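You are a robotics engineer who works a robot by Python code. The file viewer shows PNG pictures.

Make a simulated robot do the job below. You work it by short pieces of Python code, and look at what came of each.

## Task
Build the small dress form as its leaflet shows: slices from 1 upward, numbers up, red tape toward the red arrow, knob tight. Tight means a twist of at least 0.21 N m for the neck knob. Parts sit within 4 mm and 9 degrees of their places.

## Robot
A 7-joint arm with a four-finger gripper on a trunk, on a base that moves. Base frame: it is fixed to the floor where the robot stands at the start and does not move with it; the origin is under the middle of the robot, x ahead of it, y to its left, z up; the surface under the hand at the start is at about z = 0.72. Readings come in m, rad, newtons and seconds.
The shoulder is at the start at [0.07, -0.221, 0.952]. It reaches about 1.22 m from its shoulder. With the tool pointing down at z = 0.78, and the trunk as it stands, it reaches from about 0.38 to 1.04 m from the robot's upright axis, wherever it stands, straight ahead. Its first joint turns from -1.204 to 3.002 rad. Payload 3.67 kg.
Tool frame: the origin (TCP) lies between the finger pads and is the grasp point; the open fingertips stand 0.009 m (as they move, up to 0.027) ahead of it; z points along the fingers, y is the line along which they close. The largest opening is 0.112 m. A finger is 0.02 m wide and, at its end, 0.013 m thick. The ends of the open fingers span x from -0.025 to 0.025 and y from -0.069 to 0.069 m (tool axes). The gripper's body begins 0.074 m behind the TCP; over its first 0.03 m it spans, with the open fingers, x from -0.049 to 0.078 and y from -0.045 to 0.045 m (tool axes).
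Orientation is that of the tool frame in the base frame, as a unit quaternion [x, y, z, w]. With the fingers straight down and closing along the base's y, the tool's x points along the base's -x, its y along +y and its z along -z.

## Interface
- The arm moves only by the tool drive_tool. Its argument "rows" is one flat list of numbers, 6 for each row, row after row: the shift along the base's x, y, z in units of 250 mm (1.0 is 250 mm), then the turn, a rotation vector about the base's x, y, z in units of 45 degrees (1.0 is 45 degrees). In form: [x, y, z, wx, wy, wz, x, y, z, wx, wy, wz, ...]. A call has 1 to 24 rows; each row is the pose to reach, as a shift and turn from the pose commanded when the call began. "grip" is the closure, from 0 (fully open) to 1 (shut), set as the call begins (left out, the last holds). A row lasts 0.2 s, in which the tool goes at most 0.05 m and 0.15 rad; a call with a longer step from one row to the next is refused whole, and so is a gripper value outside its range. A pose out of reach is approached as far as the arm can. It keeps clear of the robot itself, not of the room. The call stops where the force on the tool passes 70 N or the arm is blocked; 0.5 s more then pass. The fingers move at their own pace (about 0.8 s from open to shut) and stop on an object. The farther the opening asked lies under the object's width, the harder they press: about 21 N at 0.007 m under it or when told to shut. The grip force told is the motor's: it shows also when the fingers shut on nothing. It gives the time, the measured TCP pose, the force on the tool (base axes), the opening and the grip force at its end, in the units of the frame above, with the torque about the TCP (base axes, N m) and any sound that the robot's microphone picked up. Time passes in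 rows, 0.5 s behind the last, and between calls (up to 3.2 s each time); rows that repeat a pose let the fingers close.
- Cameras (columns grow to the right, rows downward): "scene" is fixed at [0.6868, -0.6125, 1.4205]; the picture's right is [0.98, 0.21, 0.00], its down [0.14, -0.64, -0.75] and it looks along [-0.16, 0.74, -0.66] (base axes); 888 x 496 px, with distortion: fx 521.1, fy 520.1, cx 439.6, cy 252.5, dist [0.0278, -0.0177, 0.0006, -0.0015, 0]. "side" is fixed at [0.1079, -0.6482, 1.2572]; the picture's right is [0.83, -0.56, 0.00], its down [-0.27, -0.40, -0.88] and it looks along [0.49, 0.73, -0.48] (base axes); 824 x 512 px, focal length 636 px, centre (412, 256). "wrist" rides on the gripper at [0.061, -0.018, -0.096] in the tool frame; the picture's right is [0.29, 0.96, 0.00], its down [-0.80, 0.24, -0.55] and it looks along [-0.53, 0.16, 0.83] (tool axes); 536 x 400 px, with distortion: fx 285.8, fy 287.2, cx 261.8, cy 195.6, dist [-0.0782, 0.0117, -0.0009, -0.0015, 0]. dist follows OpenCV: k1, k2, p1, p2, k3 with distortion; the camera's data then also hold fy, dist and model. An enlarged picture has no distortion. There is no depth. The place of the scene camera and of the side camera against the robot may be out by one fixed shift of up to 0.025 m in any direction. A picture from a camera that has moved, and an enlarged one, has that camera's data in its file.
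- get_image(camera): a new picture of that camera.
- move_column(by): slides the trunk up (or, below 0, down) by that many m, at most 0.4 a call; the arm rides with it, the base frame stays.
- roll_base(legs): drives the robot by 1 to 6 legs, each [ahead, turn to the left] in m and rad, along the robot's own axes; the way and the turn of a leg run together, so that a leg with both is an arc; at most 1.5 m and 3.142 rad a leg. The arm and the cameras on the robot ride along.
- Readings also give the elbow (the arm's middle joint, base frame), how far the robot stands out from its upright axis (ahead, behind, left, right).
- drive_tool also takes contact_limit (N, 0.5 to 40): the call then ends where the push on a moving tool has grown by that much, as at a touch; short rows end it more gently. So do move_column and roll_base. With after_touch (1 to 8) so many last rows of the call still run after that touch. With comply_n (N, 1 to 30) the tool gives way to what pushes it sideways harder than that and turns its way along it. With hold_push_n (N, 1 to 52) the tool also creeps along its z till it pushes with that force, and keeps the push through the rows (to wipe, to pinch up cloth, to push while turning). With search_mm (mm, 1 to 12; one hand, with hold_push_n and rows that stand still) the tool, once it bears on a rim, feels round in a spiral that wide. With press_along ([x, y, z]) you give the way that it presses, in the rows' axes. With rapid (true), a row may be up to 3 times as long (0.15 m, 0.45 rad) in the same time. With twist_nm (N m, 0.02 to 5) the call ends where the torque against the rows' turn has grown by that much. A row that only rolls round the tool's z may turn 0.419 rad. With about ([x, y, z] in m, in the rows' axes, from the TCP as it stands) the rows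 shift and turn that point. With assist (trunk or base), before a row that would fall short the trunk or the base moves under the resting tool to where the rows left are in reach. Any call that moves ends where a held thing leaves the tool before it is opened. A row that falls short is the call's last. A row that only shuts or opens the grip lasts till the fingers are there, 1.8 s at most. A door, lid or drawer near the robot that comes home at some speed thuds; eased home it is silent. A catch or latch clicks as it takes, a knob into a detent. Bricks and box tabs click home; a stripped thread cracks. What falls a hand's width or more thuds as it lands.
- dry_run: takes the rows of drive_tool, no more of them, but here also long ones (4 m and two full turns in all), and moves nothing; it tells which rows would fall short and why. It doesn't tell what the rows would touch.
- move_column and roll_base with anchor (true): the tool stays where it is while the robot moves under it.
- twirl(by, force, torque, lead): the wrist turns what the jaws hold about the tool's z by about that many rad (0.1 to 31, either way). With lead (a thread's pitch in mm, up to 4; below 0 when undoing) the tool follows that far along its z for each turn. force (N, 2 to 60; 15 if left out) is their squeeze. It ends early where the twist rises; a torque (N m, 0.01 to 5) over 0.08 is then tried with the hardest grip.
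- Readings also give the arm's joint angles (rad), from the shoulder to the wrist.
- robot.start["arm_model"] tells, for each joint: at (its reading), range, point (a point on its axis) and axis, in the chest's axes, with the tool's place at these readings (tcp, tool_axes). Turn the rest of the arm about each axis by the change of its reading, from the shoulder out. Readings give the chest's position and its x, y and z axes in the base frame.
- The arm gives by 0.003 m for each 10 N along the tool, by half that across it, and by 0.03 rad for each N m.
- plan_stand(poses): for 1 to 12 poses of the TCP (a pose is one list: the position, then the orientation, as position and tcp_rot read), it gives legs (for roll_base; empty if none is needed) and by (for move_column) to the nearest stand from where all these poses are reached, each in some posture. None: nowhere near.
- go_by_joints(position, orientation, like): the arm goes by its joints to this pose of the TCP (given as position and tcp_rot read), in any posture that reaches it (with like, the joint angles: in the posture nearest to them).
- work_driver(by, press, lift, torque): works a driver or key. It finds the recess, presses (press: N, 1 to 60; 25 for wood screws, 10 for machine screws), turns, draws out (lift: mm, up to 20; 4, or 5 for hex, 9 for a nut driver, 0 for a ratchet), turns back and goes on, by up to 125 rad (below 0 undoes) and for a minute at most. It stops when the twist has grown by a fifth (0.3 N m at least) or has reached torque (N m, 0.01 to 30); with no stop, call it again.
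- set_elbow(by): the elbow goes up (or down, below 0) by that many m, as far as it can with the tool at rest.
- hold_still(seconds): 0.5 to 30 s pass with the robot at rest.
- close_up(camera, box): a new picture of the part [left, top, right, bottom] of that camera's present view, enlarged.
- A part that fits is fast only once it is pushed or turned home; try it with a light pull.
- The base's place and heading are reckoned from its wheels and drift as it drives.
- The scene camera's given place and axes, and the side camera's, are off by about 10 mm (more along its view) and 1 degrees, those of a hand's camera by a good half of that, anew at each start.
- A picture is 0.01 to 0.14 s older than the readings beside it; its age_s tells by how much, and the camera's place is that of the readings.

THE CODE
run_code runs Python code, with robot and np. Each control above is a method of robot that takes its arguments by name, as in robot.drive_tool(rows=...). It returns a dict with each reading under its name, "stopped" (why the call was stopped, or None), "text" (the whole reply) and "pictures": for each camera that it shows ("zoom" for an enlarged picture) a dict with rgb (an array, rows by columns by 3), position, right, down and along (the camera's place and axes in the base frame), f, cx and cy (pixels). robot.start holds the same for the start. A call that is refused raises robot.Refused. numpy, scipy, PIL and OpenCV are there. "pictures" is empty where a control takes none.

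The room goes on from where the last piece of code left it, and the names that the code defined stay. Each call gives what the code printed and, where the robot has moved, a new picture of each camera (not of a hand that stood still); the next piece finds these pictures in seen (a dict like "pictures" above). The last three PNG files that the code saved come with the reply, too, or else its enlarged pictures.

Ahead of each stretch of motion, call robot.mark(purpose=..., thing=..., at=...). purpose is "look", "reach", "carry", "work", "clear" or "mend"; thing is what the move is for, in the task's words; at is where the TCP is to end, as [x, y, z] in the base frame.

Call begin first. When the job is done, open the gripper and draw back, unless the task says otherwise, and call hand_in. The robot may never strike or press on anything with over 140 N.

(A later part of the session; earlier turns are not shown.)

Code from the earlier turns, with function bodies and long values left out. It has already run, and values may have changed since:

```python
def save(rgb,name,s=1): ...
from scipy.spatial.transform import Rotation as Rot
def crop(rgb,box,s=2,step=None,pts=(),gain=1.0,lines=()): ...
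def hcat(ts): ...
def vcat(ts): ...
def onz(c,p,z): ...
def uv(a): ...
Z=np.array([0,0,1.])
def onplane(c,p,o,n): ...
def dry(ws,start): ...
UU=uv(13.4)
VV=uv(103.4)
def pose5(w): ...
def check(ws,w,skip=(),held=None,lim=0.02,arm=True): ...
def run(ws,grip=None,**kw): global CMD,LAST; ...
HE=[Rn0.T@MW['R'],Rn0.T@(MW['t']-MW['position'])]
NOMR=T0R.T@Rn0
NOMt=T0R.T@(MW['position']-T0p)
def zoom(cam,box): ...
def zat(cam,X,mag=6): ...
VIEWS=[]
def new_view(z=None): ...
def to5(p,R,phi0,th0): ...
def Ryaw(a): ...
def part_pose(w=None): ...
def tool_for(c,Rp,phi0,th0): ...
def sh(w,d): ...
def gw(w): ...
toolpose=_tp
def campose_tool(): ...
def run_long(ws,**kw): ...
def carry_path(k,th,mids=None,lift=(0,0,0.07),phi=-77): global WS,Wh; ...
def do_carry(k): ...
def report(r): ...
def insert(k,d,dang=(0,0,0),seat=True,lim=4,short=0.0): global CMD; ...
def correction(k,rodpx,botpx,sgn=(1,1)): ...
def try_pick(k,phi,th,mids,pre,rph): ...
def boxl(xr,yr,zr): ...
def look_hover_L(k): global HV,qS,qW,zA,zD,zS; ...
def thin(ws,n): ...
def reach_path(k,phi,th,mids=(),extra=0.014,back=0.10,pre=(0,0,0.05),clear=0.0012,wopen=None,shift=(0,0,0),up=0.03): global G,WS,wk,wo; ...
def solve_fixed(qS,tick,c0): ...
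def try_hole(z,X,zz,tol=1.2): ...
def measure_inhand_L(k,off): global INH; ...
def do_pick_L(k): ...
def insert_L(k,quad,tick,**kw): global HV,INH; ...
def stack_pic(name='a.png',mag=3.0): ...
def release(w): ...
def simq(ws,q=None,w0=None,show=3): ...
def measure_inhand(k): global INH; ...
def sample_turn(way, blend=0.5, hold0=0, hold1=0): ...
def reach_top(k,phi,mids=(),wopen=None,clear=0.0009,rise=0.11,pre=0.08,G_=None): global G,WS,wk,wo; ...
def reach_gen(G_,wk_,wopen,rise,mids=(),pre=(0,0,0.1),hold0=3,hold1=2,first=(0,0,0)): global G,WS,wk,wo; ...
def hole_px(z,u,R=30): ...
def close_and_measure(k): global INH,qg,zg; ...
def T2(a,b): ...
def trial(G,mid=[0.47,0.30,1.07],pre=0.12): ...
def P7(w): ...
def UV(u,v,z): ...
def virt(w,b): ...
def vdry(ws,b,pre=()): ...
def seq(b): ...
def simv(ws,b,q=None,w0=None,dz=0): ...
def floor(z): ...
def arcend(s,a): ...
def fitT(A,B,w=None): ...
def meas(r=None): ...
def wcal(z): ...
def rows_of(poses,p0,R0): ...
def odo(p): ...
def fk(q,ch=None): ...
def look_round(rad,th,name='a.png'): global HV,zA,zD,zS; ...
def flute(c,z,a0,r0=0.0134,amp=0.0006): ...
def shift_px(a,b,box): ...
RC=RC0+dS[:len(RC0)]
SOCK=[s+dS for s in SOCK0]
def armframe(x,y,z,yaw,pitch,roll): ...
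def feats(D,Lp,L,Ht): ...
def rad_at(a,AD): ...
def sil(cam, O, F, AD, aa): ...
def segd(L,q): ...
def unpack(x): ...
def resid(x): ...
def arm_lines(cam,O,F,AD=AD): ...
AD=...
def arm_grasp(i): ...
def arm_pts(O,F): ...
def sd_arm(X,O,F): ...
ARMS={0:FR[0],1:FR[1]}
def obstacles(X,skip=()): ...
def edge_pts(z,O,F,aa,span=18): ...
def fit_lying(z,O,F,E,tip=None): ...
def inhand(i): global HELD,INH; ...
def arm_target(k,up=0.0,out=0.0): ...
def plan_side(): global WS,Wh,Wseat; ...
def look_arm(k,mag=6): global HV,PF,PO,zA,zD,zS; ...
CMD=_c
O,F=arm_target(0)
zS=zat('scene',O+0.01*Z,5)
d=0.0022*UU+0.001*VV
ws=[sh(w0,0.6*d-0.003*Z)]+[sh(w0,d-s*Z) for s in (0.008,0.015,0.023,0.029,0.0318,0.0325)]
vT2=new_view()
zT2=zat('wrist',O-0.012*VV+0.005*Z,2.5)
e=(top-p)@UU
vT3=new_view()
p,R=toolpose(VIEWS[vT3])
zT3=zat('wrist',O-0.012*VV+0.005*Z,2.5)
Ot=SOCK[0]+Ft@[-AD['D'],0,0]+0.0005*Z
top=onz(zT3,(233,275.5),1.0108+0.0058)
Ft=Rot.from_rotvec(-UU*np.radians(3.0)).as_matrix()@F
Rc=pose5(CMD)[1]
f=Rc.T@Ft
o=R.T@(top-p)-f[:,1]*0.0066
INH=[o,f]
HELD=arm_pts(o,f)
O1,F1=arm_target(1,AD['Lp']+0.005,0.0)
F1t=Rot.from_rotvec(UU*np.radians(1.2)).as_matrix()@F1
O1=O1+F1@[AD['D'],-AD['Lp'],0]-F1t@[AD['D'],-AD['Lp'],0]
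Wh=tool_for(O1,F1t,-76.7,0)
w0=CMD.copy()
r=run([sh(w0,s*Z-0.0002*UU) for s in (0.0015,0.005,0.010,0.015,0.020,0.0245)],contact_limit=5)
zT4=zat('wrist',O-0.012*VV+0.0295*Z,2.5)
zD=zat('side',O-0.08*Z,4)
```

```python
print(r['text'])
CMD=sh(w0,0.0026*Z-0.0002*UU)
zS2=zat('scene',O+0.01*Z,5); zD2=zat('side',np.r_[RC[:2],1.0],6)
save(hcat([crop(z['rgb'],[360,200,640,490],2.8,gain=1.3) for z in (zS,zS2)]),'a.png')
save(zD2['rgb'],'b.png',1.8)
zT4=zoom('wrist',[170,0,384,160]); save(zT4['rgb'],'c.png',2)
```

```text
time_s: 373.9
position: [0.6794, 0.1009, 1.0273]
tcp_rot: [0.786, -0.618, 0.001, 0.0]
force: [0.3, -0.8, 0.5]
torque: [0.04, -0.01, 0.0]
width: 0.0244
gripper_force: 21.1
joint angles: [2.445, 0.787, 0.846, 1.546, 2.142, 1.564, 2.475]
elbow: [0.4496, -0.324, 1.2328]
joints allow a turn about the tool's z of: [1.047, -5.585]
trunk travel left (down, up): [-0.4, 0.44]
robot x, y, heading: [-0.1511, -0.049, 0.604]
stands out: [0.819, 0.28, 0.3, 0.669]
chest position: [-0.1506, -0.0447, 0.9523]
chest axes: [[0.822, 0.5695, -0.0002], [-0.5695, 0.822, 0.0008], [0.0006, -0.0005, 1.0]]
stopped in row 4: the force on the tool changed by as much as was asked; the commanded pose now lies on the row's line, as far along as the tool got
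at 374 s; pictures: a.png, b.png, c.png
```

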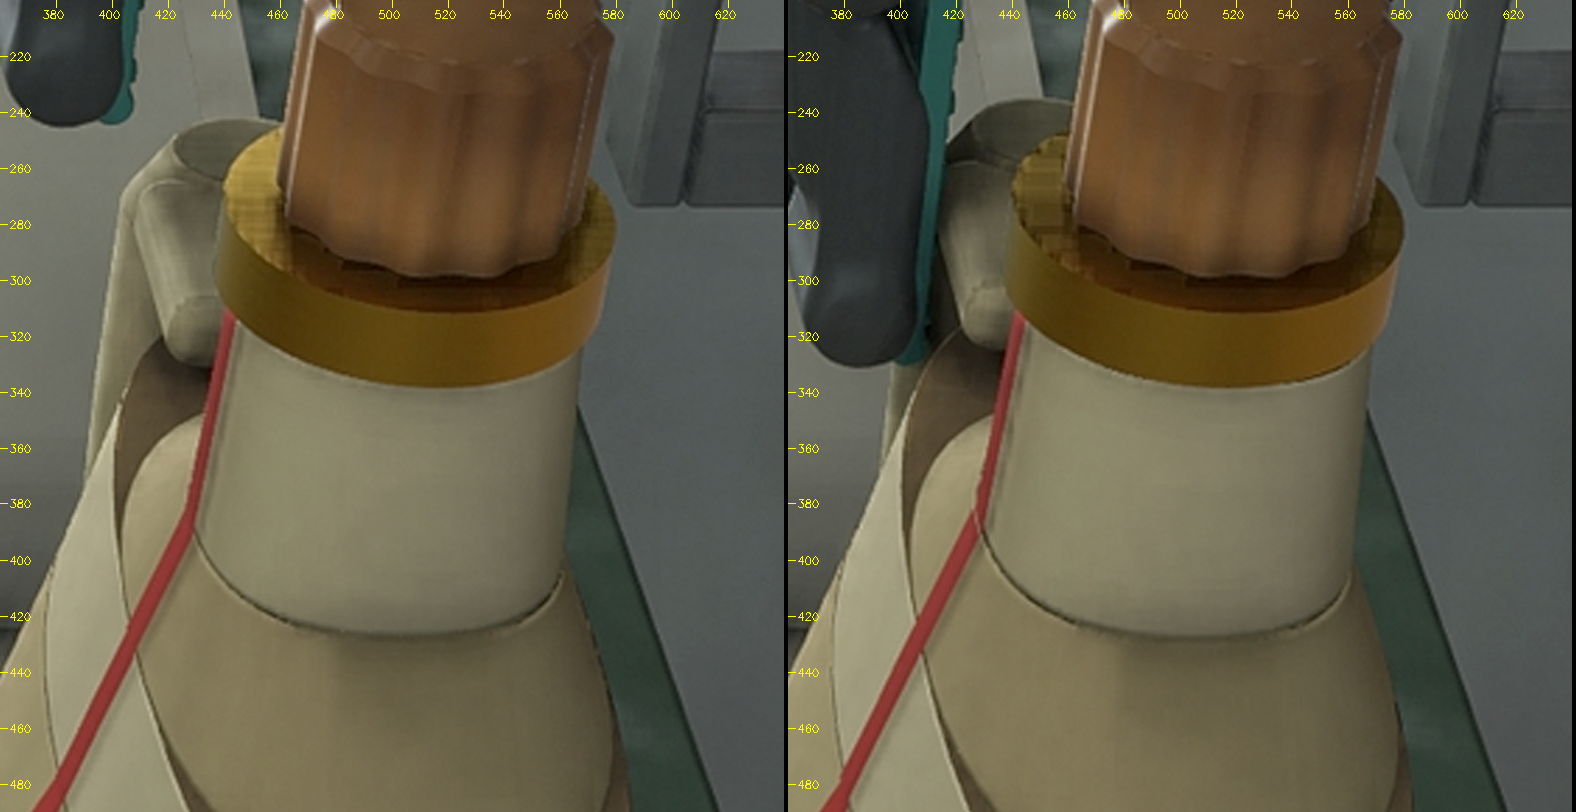

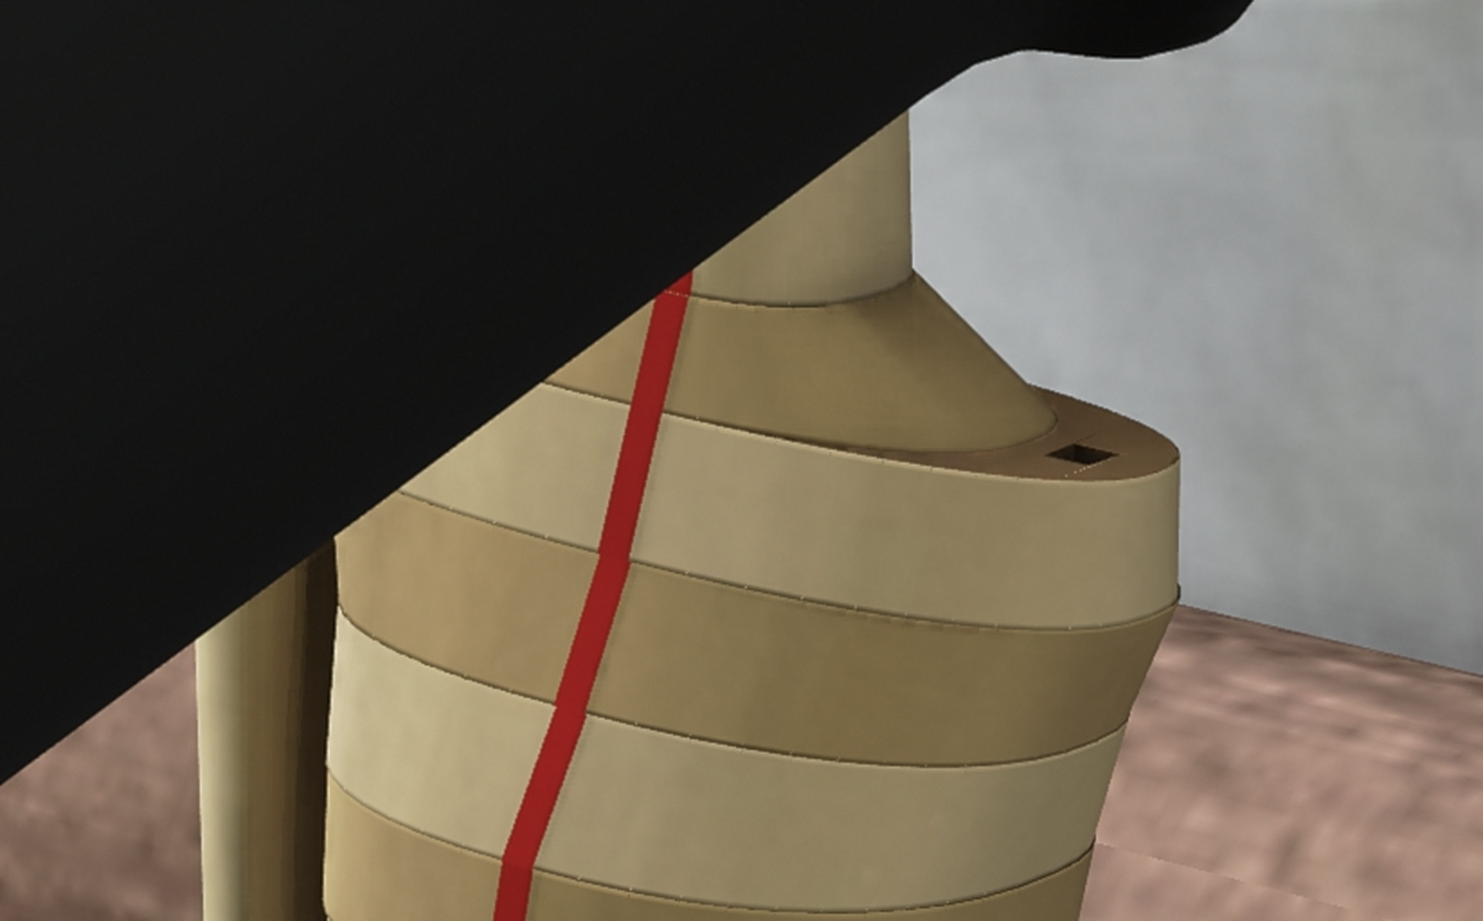

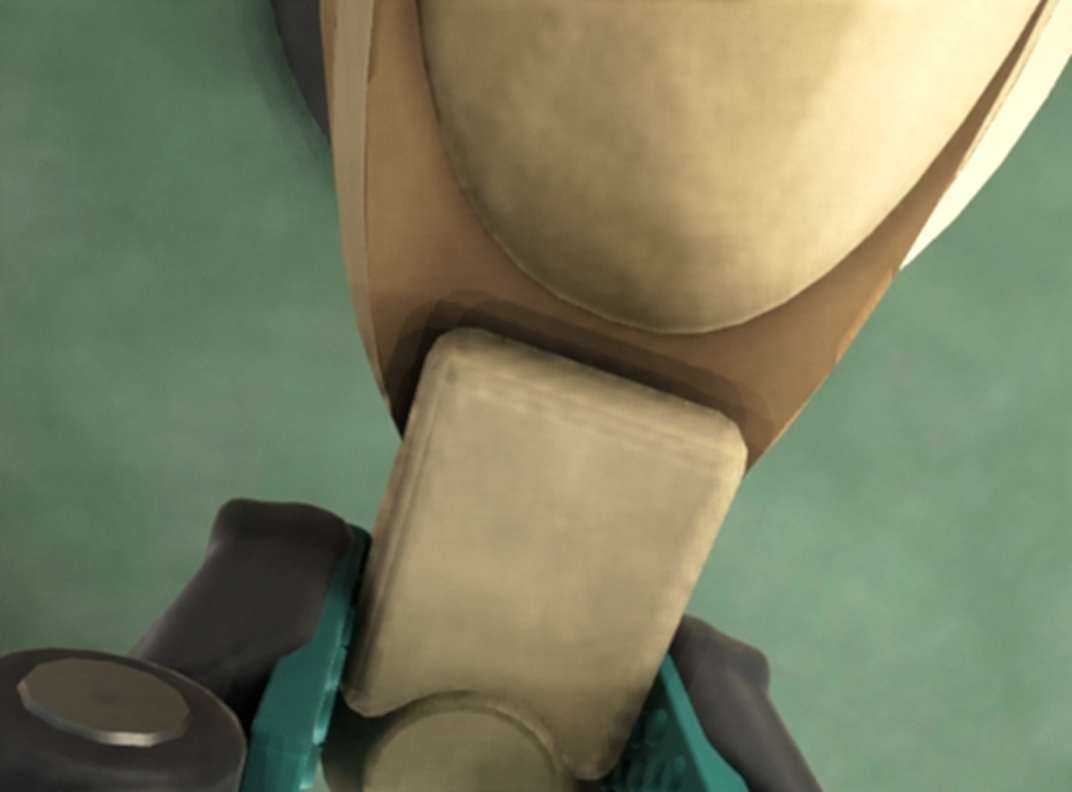

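```python
def turn_about(w,axis,deg,piv):
    p,R=pose5(w); Q=Rot.from_rotvec(np.array(axis)*np.radians(deg)).as_matrix(); return to5(piv+Q@(p-piv),Q@R,w[3],w[4])
w0=CMD.copy(); Oc,Fc=part_pose(); piv=Oc+Fc@[AD['D'],-0.0095,0]
wa=turn_about(w0,UU,1.2,piv); wb=turn_about(w0,UU,2.3,piv); print(w0,wb)
ws=[sh(wa,0.0002*Z),sh(wb,0.0007*Z)]+[sh(wb,s*Z) for s in (0.002,0.0038,0.006,0.0085,0.0115,0.015,0.0185,0.0215)]
robot.mark(purpose='carry',thing='arm',at=odo(sh(Wh,-0.022*Z)))
r=run(ws,contact_limit=6); print(r['text'])
zT4=zoom('wrist',[170,0,384,190]); zS2=zat('scene',O+0.01*Z,5)
save(hcat([crop(zT4['rgb'],[0,0,536,400],1.8),crop(zS2['rgb'],[360,100,640,440],2.2,gain=1.3)]),'a.png')
```

```text
[   0.681     0.0881    1.0275 -256.7       0.        0.    ] [   0.6813    0.0871    1.029  -256.6999   -2.3       0.004 ]
t 376.3 stop None dpos [-1.1  0.7  1.4] drot 0.3 F [-1.7, -0.2, 0.2] w 0.0244 gf 21.0 q [2.5 0.8 0.9 1.5 2.2 1.6 2.5] ch 0.952
time_s: 376.3
position: [0.6796, 0.1006, 1.0519]
tcp_rot: [0.786, -0.618, -0.014, -0.012]
force: [-1.7, -0.2, 0.2]
torque: [0.01, 0.02, 0.03]
width: 0.0244
gripper_force: 21.0
joint angles: [2.461, 0.792, 0.86, 1.522, 2.168, 1.578, 2.459]
elbow: [0.4444, -0.3252, 1.238]
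joints allow a turn about the tool's z of: [1.047, -5.585]
trunk travel left (down, up): [-0.4, 0.44]
robot x, y, heading: [-0.1511, -0.049, 0.604]
stands out: [0.816, 0.28, 0.3, 0.67]
chest position: [-0.1507, -0.0447, 0.9523]
chest axes: [[0.822, 0.5694, -0.0002], [-0.5694, 0.822, 0.0007], [0.0006, -0.0004, 1.0]]
at 376 s; pictures: scene, wrist, side, a.png
```

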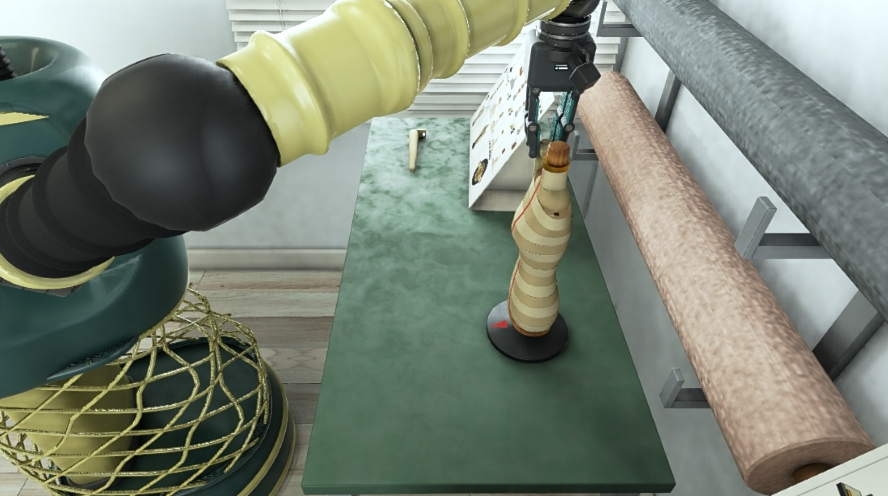

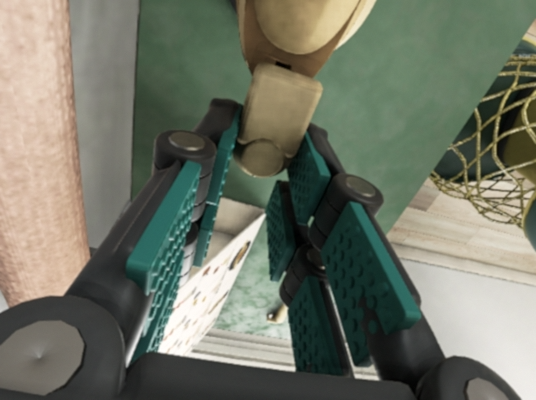

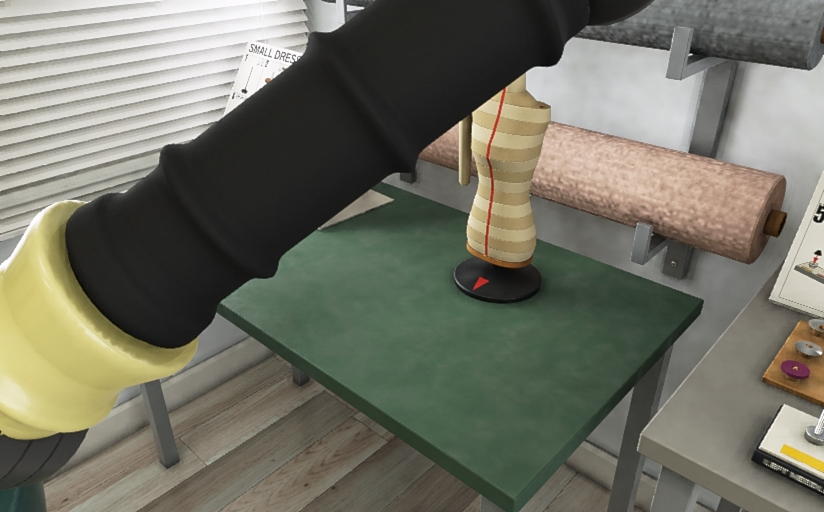

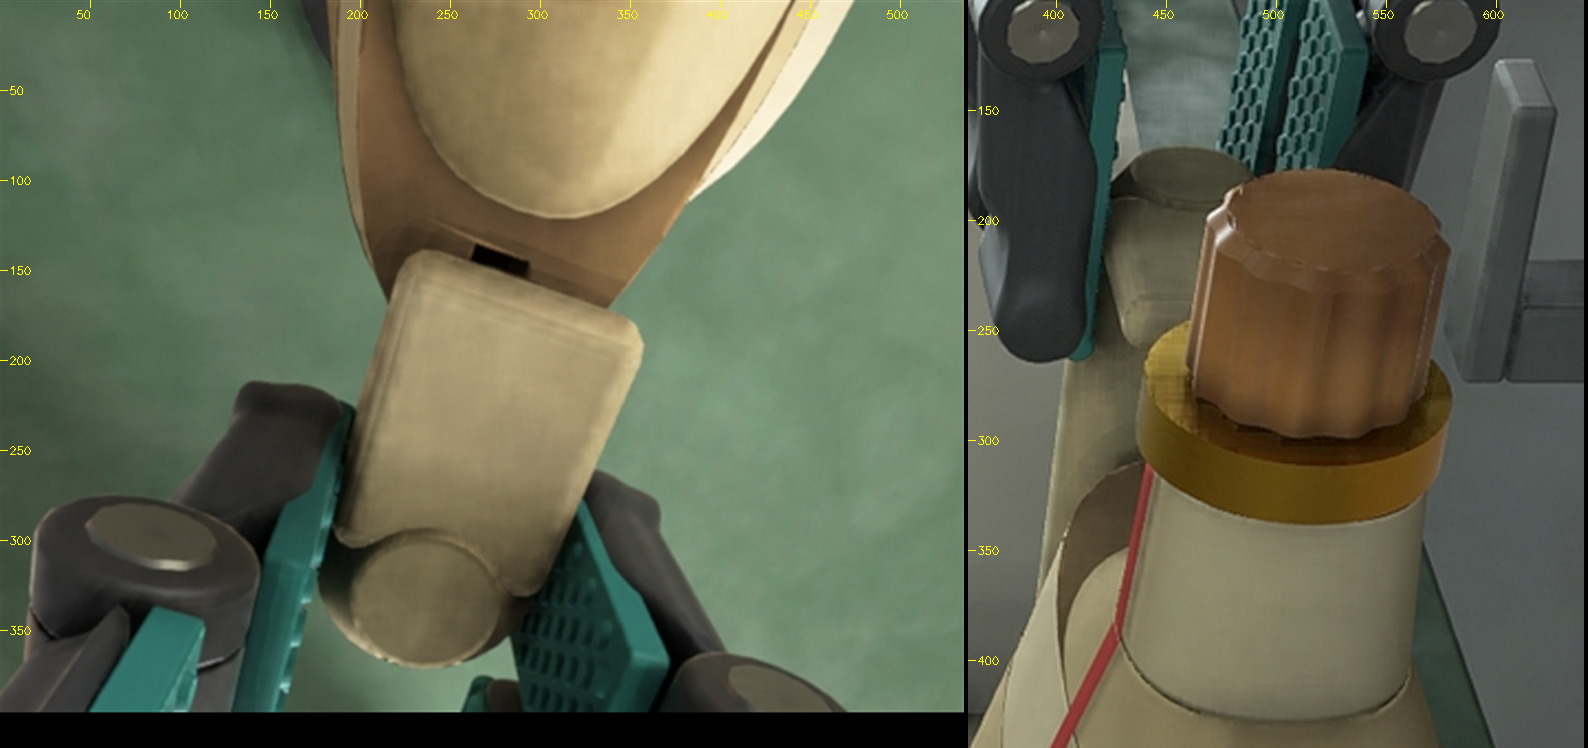

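```python
zRefTop=zT4; vRefTop=new_view()
O1,F1=arm_target(1,AD['Lp']+0.0055,0.002); F1t=Rot.from_rotvec(UU*np.radians(0.7)).as_matrix()@F1
O1=O1+F1@[AD['D'],-AD['Lp'],0]-F1t@[AD['D'],-AD['Lp'],0]
Wh=sh(tool_for(O1,F1t,-76.7,0),0.0015*UU); print(CMD,Wh)
c0=np.r_[RC[:2],0]; a0=CMD[:3]-c0; a1=Wh[:3]-c0
r0,r1=np.hypot(*a0[:2]),np.hypot(*a1[:2]); t0,t1=np.degrees(np.arctan2(a0[1],a0[0])),np.degrees(np.arctan2(a1[1],a1[0]))+360
v=np.ones(24); v[:2]=0.35,0.75; v[-3:]=0.8,0.45,0.15; T=np.cumsum(v)/v.sum()
WS=np.array([np.r_[c0+uv(t0+(t1-t0)*t)*(r0+(r1-r0)*t+0.010*np.sin(np.pi*t)**0.6)+Z*(a0[2]+(a1[2]-a0[2])*t+0.003*np.sin(np.pi*t)),CMD[3:]+(Wh[3:]-CMD[3:])*t] for t in np.clip(T,0,1-1e-12)])
WS[-1]=Wh
m=check(WS,0.0244,held=HELD,lim=0.03); txt=dry(WS,pose5(CMD)); print(txt[:200],np.diff(WS[:,3]).max())
assert m>0.0005 and txt.startswith('every')
r=run_long(WS)
look_arm(1)
zT5=zoom('wrist',[170,0,384,190]); save(hcat([crop(z['rgb'],[150,50,400,380],3) for z in (zRefTop,zT5)]),'b.png')
```

```text
[   0.6813    0.0871    1.0505 -256.6999   -2.3       0.004 ] [  0.7223  -0.0871   1.0494 -76.6999  -2.3      0.004 ]
rows 24 | stack 13 3mm(held@0.2), stack 12 4mm(held@0.2), stack S 6mm(held@0.2), stack 11 11mm(held@0.2), stack 10 15mm(held@0.2), stack 9 17mm(held@0.2), stack 8 21mm(held@0.2), stack 5 22mm(held@0.2), stack 4 23mm(held@0.2), stack 7 25mm(held@0.2), stack N 26mm(held@0.2), stack 6 27mm(held@0.2), stack W 30mm(held@0.2) | q [ 2.46  1.07  0.97  1.54  1.93  1.81 -0.82]
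every row is in reach 8.372093023255786
t 381.5 stop None dpos [-0.7 -0.  -0.2] drot 0.3 F [0.7, 0.0, 0.4] w 0.0244 gf 20.5 q [ 2.4  1.1  1.   1.5  1.9  1.8 -0.8] ch 0.954
cam-cmd [-0.9 -0.5  1.8] [ 0.15  0.27 -0.02] peg-socket uvz [ 0.4 -2.1  7.5]
at 381 s; pictures: scene, wrist, side, a.png, b.png
```

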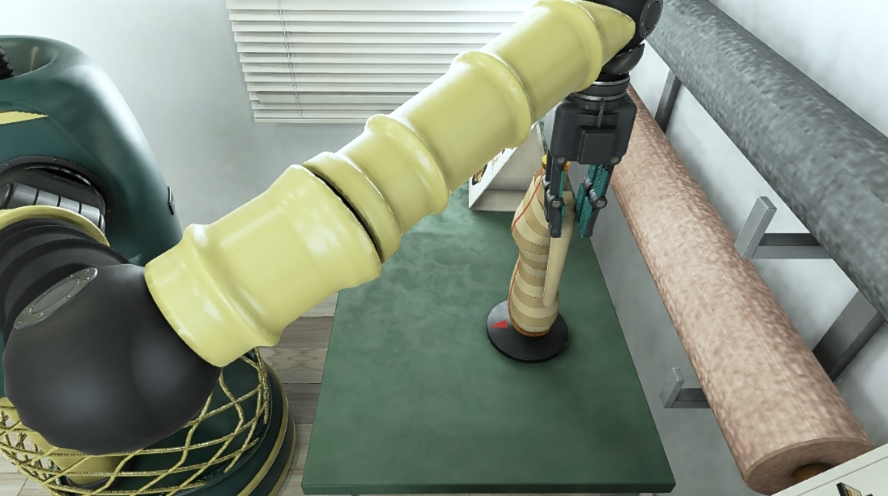

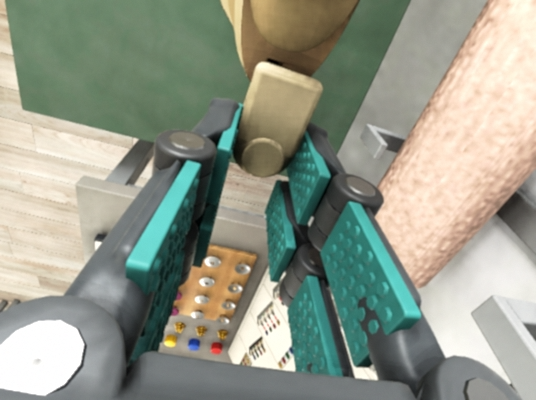

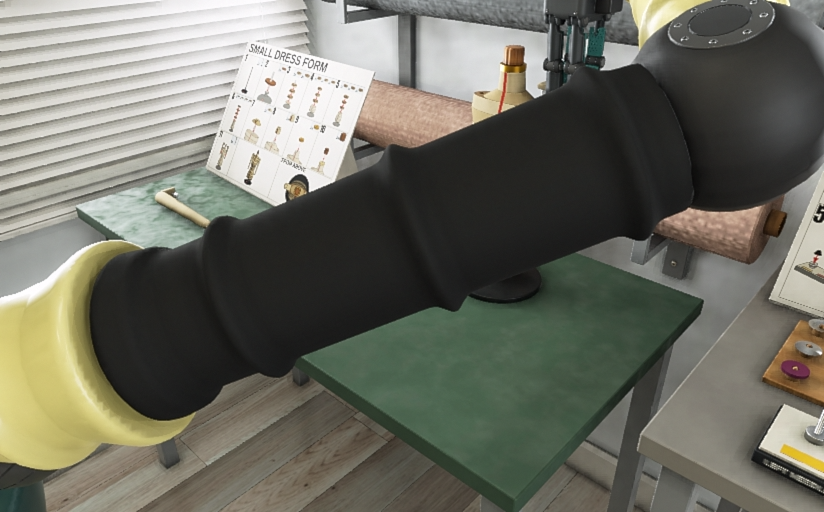

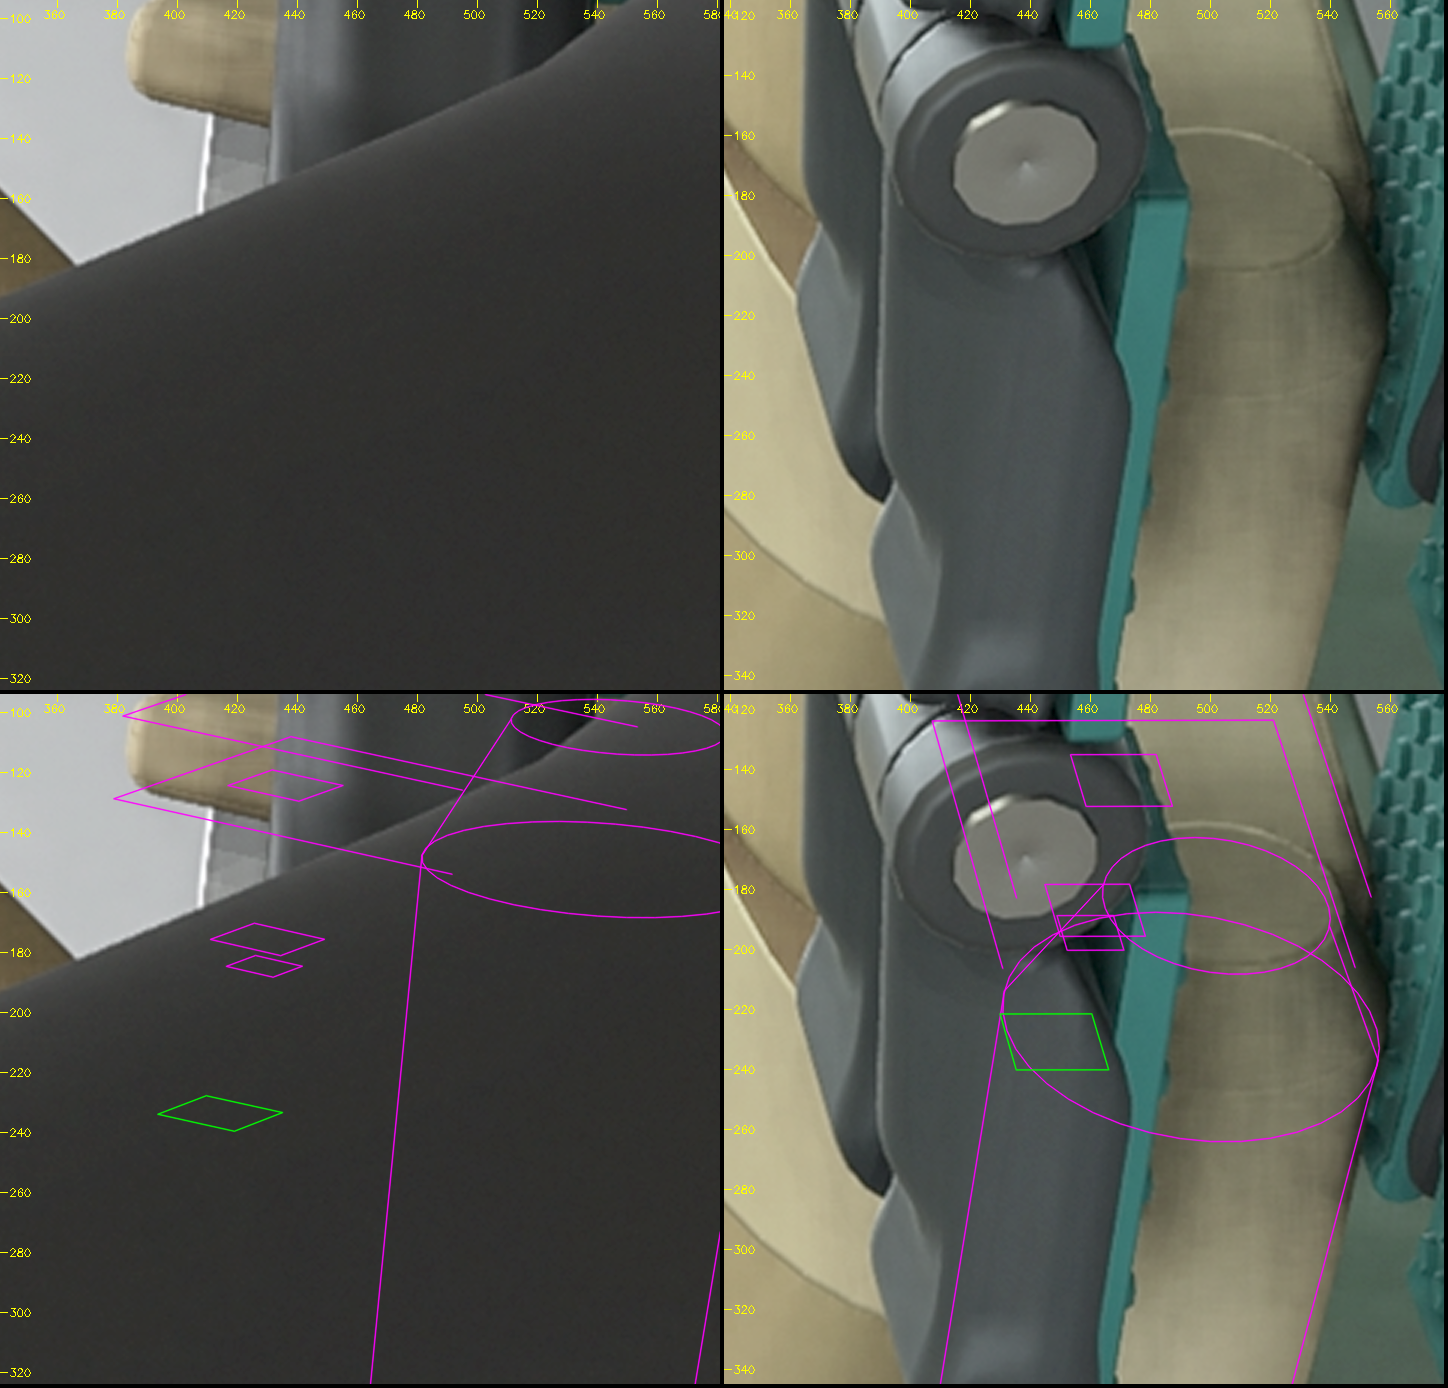

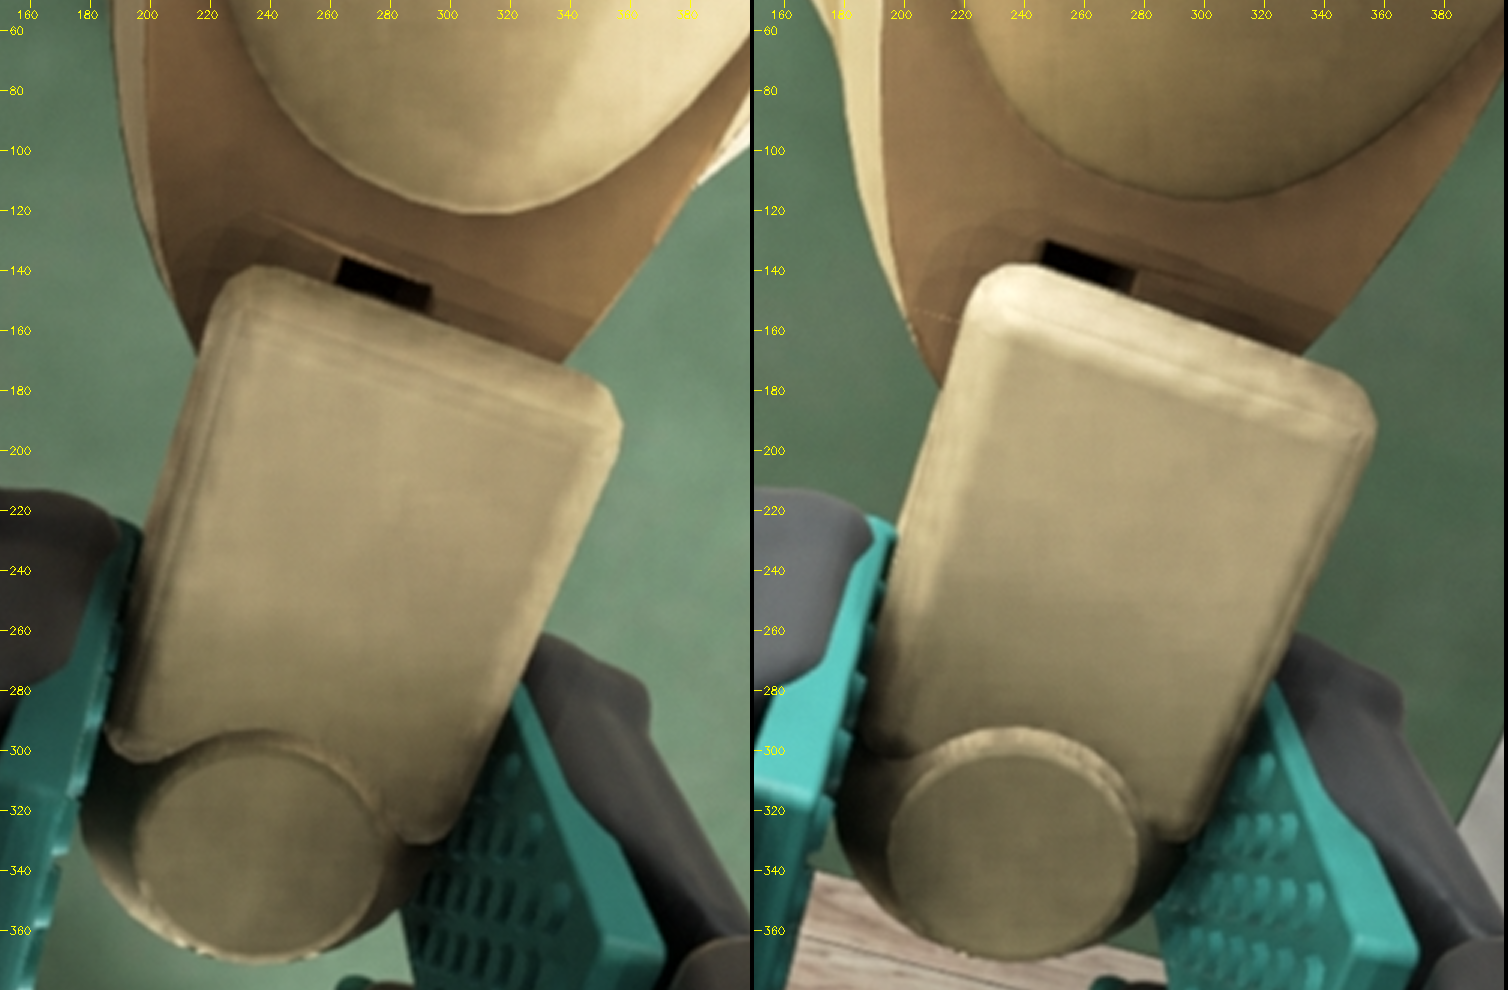

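```python
def sock_in_tool(z,px,h):
    # inner edge of the socket in tool axes, the tool being h above its seat
    o=NOMt+NOMR@HE[1]; Rc=NOMR@HE[0]; n=pose5(CMD)[1].T@Z; P=[]
    for q in px:
        d=Rc@np.array([(q[0]-z['cx'])/z['f'],(q[1]-z['cy'])/z['f'],1]); tip=INH[0]+INH[1]@[AD['D'],-AD['Lp'],0]
        P.append(o+d*((tip@n-h-o@n)/(d@n))-tip)
    P=np.array(P)@pose5(CMD)[1].T; return np.round(P.mean(0)@np.array([UU,VV,Z]).T*1000,2),round(np.linalg.norm(P[0]-P[1])*1000,2)
for h in (0.006,0.008): print(h,sock_in_tool(zRefTop,[(263.5,135),(294,145)],h),sock_in_tool(zT5,[(247,129.7),(277.5,140)],h))
# heights of the arm's top from the scene camera
for z,px,k in ((zS,(504,183),1),):
    t=onplane(z,px,SOCK[k]-VV*0.028,VV); print((t-SOCK[k])@np.array([UU,VV,Z]).T*1000)
t=onplane(zS2,(461,180),SOCK[0]+VV*0.0263,VV); print((t-SOCK[0])@np.array([UU,VV,Z]).T*1000)
t=onplane(zD,(409,160),SOCK[1]-UU*0.003,UU); print('peg edge',(t-SOCK[1])@np.array([UU,VV,Z]).T*1000)
```

```text
0.006 (array([-0.18,  4.46, -6.  ]), np.float64(6.7)) (array([-3.78,  4.43, -6.  ]), np.float64(6.66))
0.008 (array([ 0.04,  4.13, -8.  ]), np.float64(6.81)) (array([-3.61,  4.1 , -8.  ]), np.float64(6.76))
[  1.0141 -28.      33.313 ]
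[ 1.7107 26.3    32.9379]
peg edge [-3.      1.3947 16.8217]
at 381 s; pictures: none, as the robot has not moved
```

```python
d=-0.0034*UU; w0=CMD.copy()
ws=[sh(w0,0.55*d-0.001*Z),sh(w0,0.97*d-0.0025*Z)]+[sh(w0,d-s*Z) for s in (0.004,0.0058,0.0075,0.0092,0.0115,0.0145,0.0175,0.020,0.0218,0.023,0.0238,0.0245)]
r=run(ws,contact_limit=4); print(r['text'])
p,R=campose_tool(); print(np.round((p-CMD[:3])*1000,1))
zT6=zoom('wrist',[170,0,384,190]); zS=zat('scene',SOCK[1]-0.02*Z,4); zD=zat('side',SOCK[1],6)
save(hcat([crop(zT6['rgb'],[150,50,400,380],2.4),crop(zS['rgb'],[320,80,600,440],2.2,gain=1.3),crop(zD['rgb'],[300,100,500,300],2.5,gain=1.3)]),'a.png')
```

```text
t 384.4 stop None dpos [0.9 0.7 2.4] drot 0.3 F [-0.6, -1.0, 0.9] w 0.0244 gf 20.6 q [ 2.4  1.1  1.   1.6  1.9  1.8 -0.8] ch 0.954
time_s: 384.4
position: [0.7211, -0.0741, 1.0273]
tcp_rot: [0.616, 0.788, -0.011, 0.014]
force: [-0.6, -1.0, 0.9]
torque: [0.02, 0.01, 0.01]
width: 0.0244
gripper_force: 20.6
joint angles: [2.419, 1.098, 1.004, 1.587, 1.904, 1.799, -0.796]
elbow: [0.446, -0.4486, 1.1396]
joints allow a turn about the tool's z of: [3.84, -2.094]
trunk travel left (down, up): [-0.4, 0.44]
robot x, y, heading: [-0.1511, -0.049, 0.604]
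stands out: [0.758, 0.28, 0.3, 0.76]
chest position: [-0.1502, -0.0451, 0.9539]
chest axes: [[0.822, 0.5694, -0.0002], [-0.5694, 0.822, 0.0007], [0.0006, -0.0005, 1.0]]
[-0.6  0.5  1.2]
at 384 s; pictures: scene, wrist, side, a.png
```

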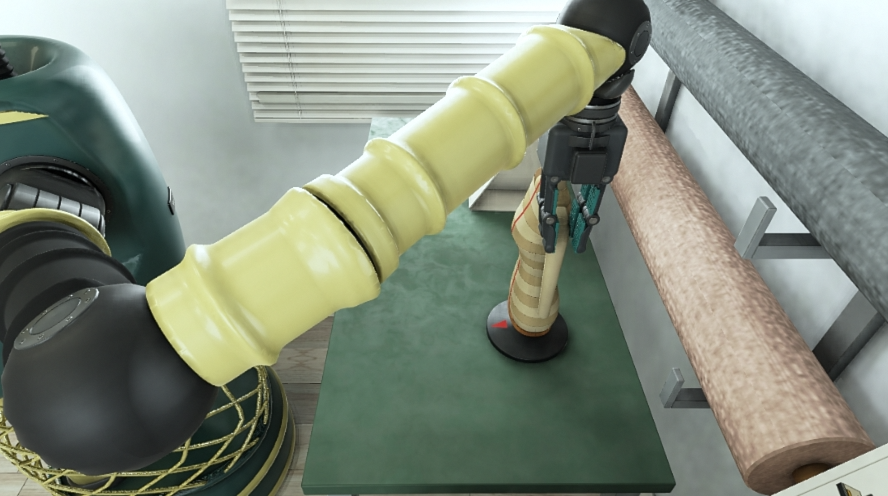

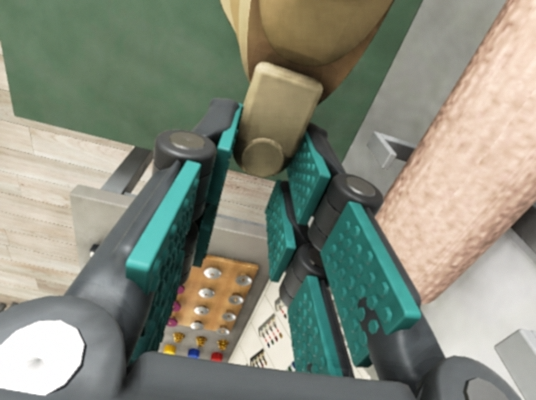

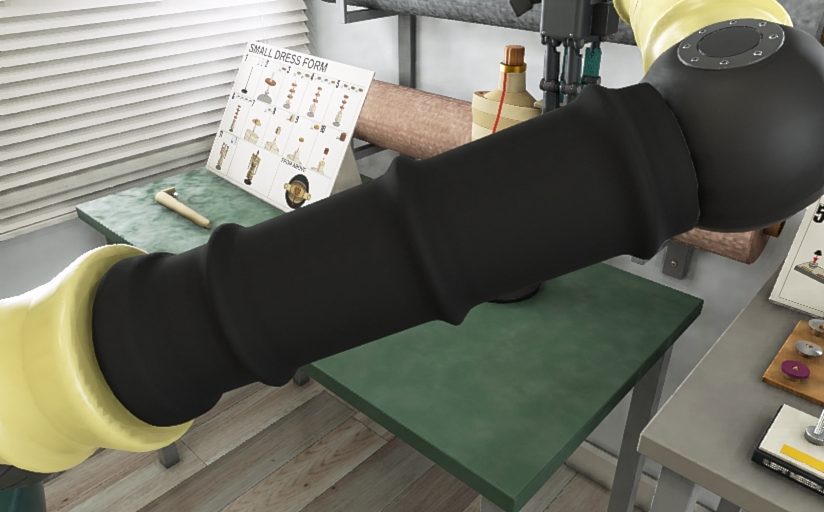

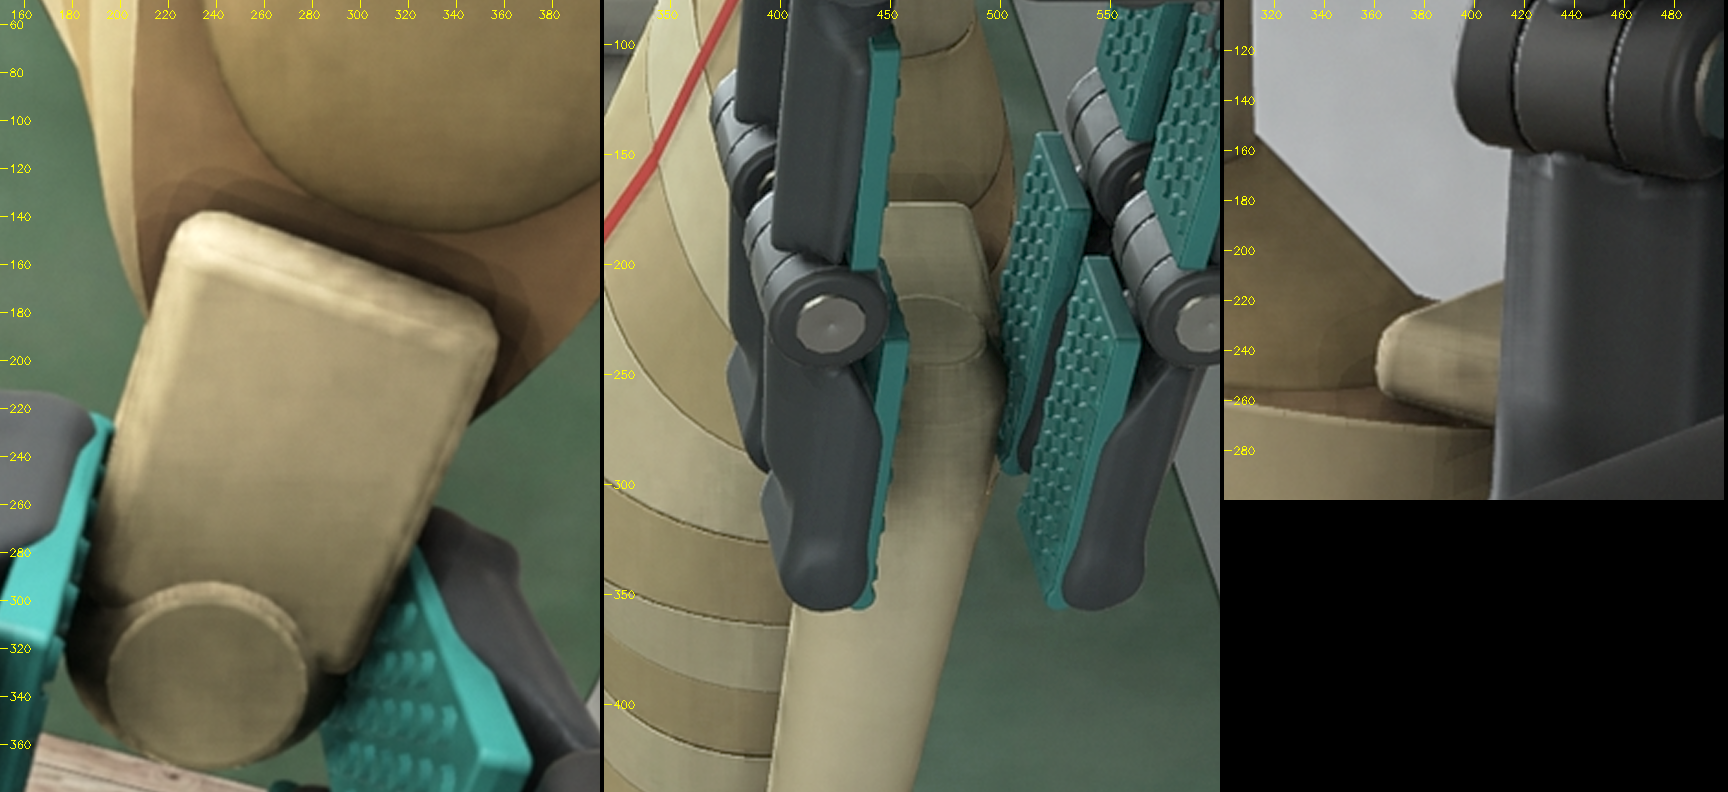

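```python
robot.mark(purpose='work',thing='arm',at=odo(sh(CMD,-0.001*Z)))
zD0=zD
r=run([CMD]*3,hold_push_n=7,press_along=[0,0,-1]); print(r['text'])
p,R=campose_tool(); print(np.round((p-CMD[:3])*1000,1))
zT7=zoom('wrist',[170,0,384,190]); zD=zat('side',SOCK[1],6)
save(hcat([crop(zT7['rgb'],[150,50,400,380],2.4),vcat([crop(z['rgb'],[340,200,430,290],5,gain=1.3) for z in (zD0,zD)])]),'a.png')
```

```text
t 385.2 stop None dpos [-0.3 -1.   0.6] drot 0.6 F [0.4, -2.3, 5.3] w 0.0244 gf 20.5 q [ 2.4  1.1  1.   1.6  1.9  1.8 -0.8] ch 0.954
time_s: 385.2
position: [0.7199, -0.0758, 1.0255]
tcp_rot: [0.616, 0.788, -0.009, 0.012]
force: [0.4, -2.3, 5.3]
mean force: [0.73, -1.9, 4.61]
torque: [0.16, 0.06, 0.02]
width: 0.0244
gripper_force: 20.5
joint angles: [2.417, 1.101, 1.004, 1.587, 1.906, 1.796, -0.796]
elbow: [0.445, -0.4463, 1.1373]
joints allow a turn about the tool's z of: [3.84, -2.094]
trunk travel left (down, up): [-0.4, 0.44]
robot x, y, heading: [-0.1511, -0.049, 0.604]
stands out: [0.757, 0.28, 0.3, 0.76]
chest position: [-0.1505, -0.0453, 0.954]
chest axes: [[0.8221, 0.5693, 0.0002], [-0.5693, 0.8221, 0.0007], [0.0003, -0.0007, 1.0]]
[-1.4 -0.4  1.8]
at 385 s; pictures: scene, wrist, side, a.png
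```

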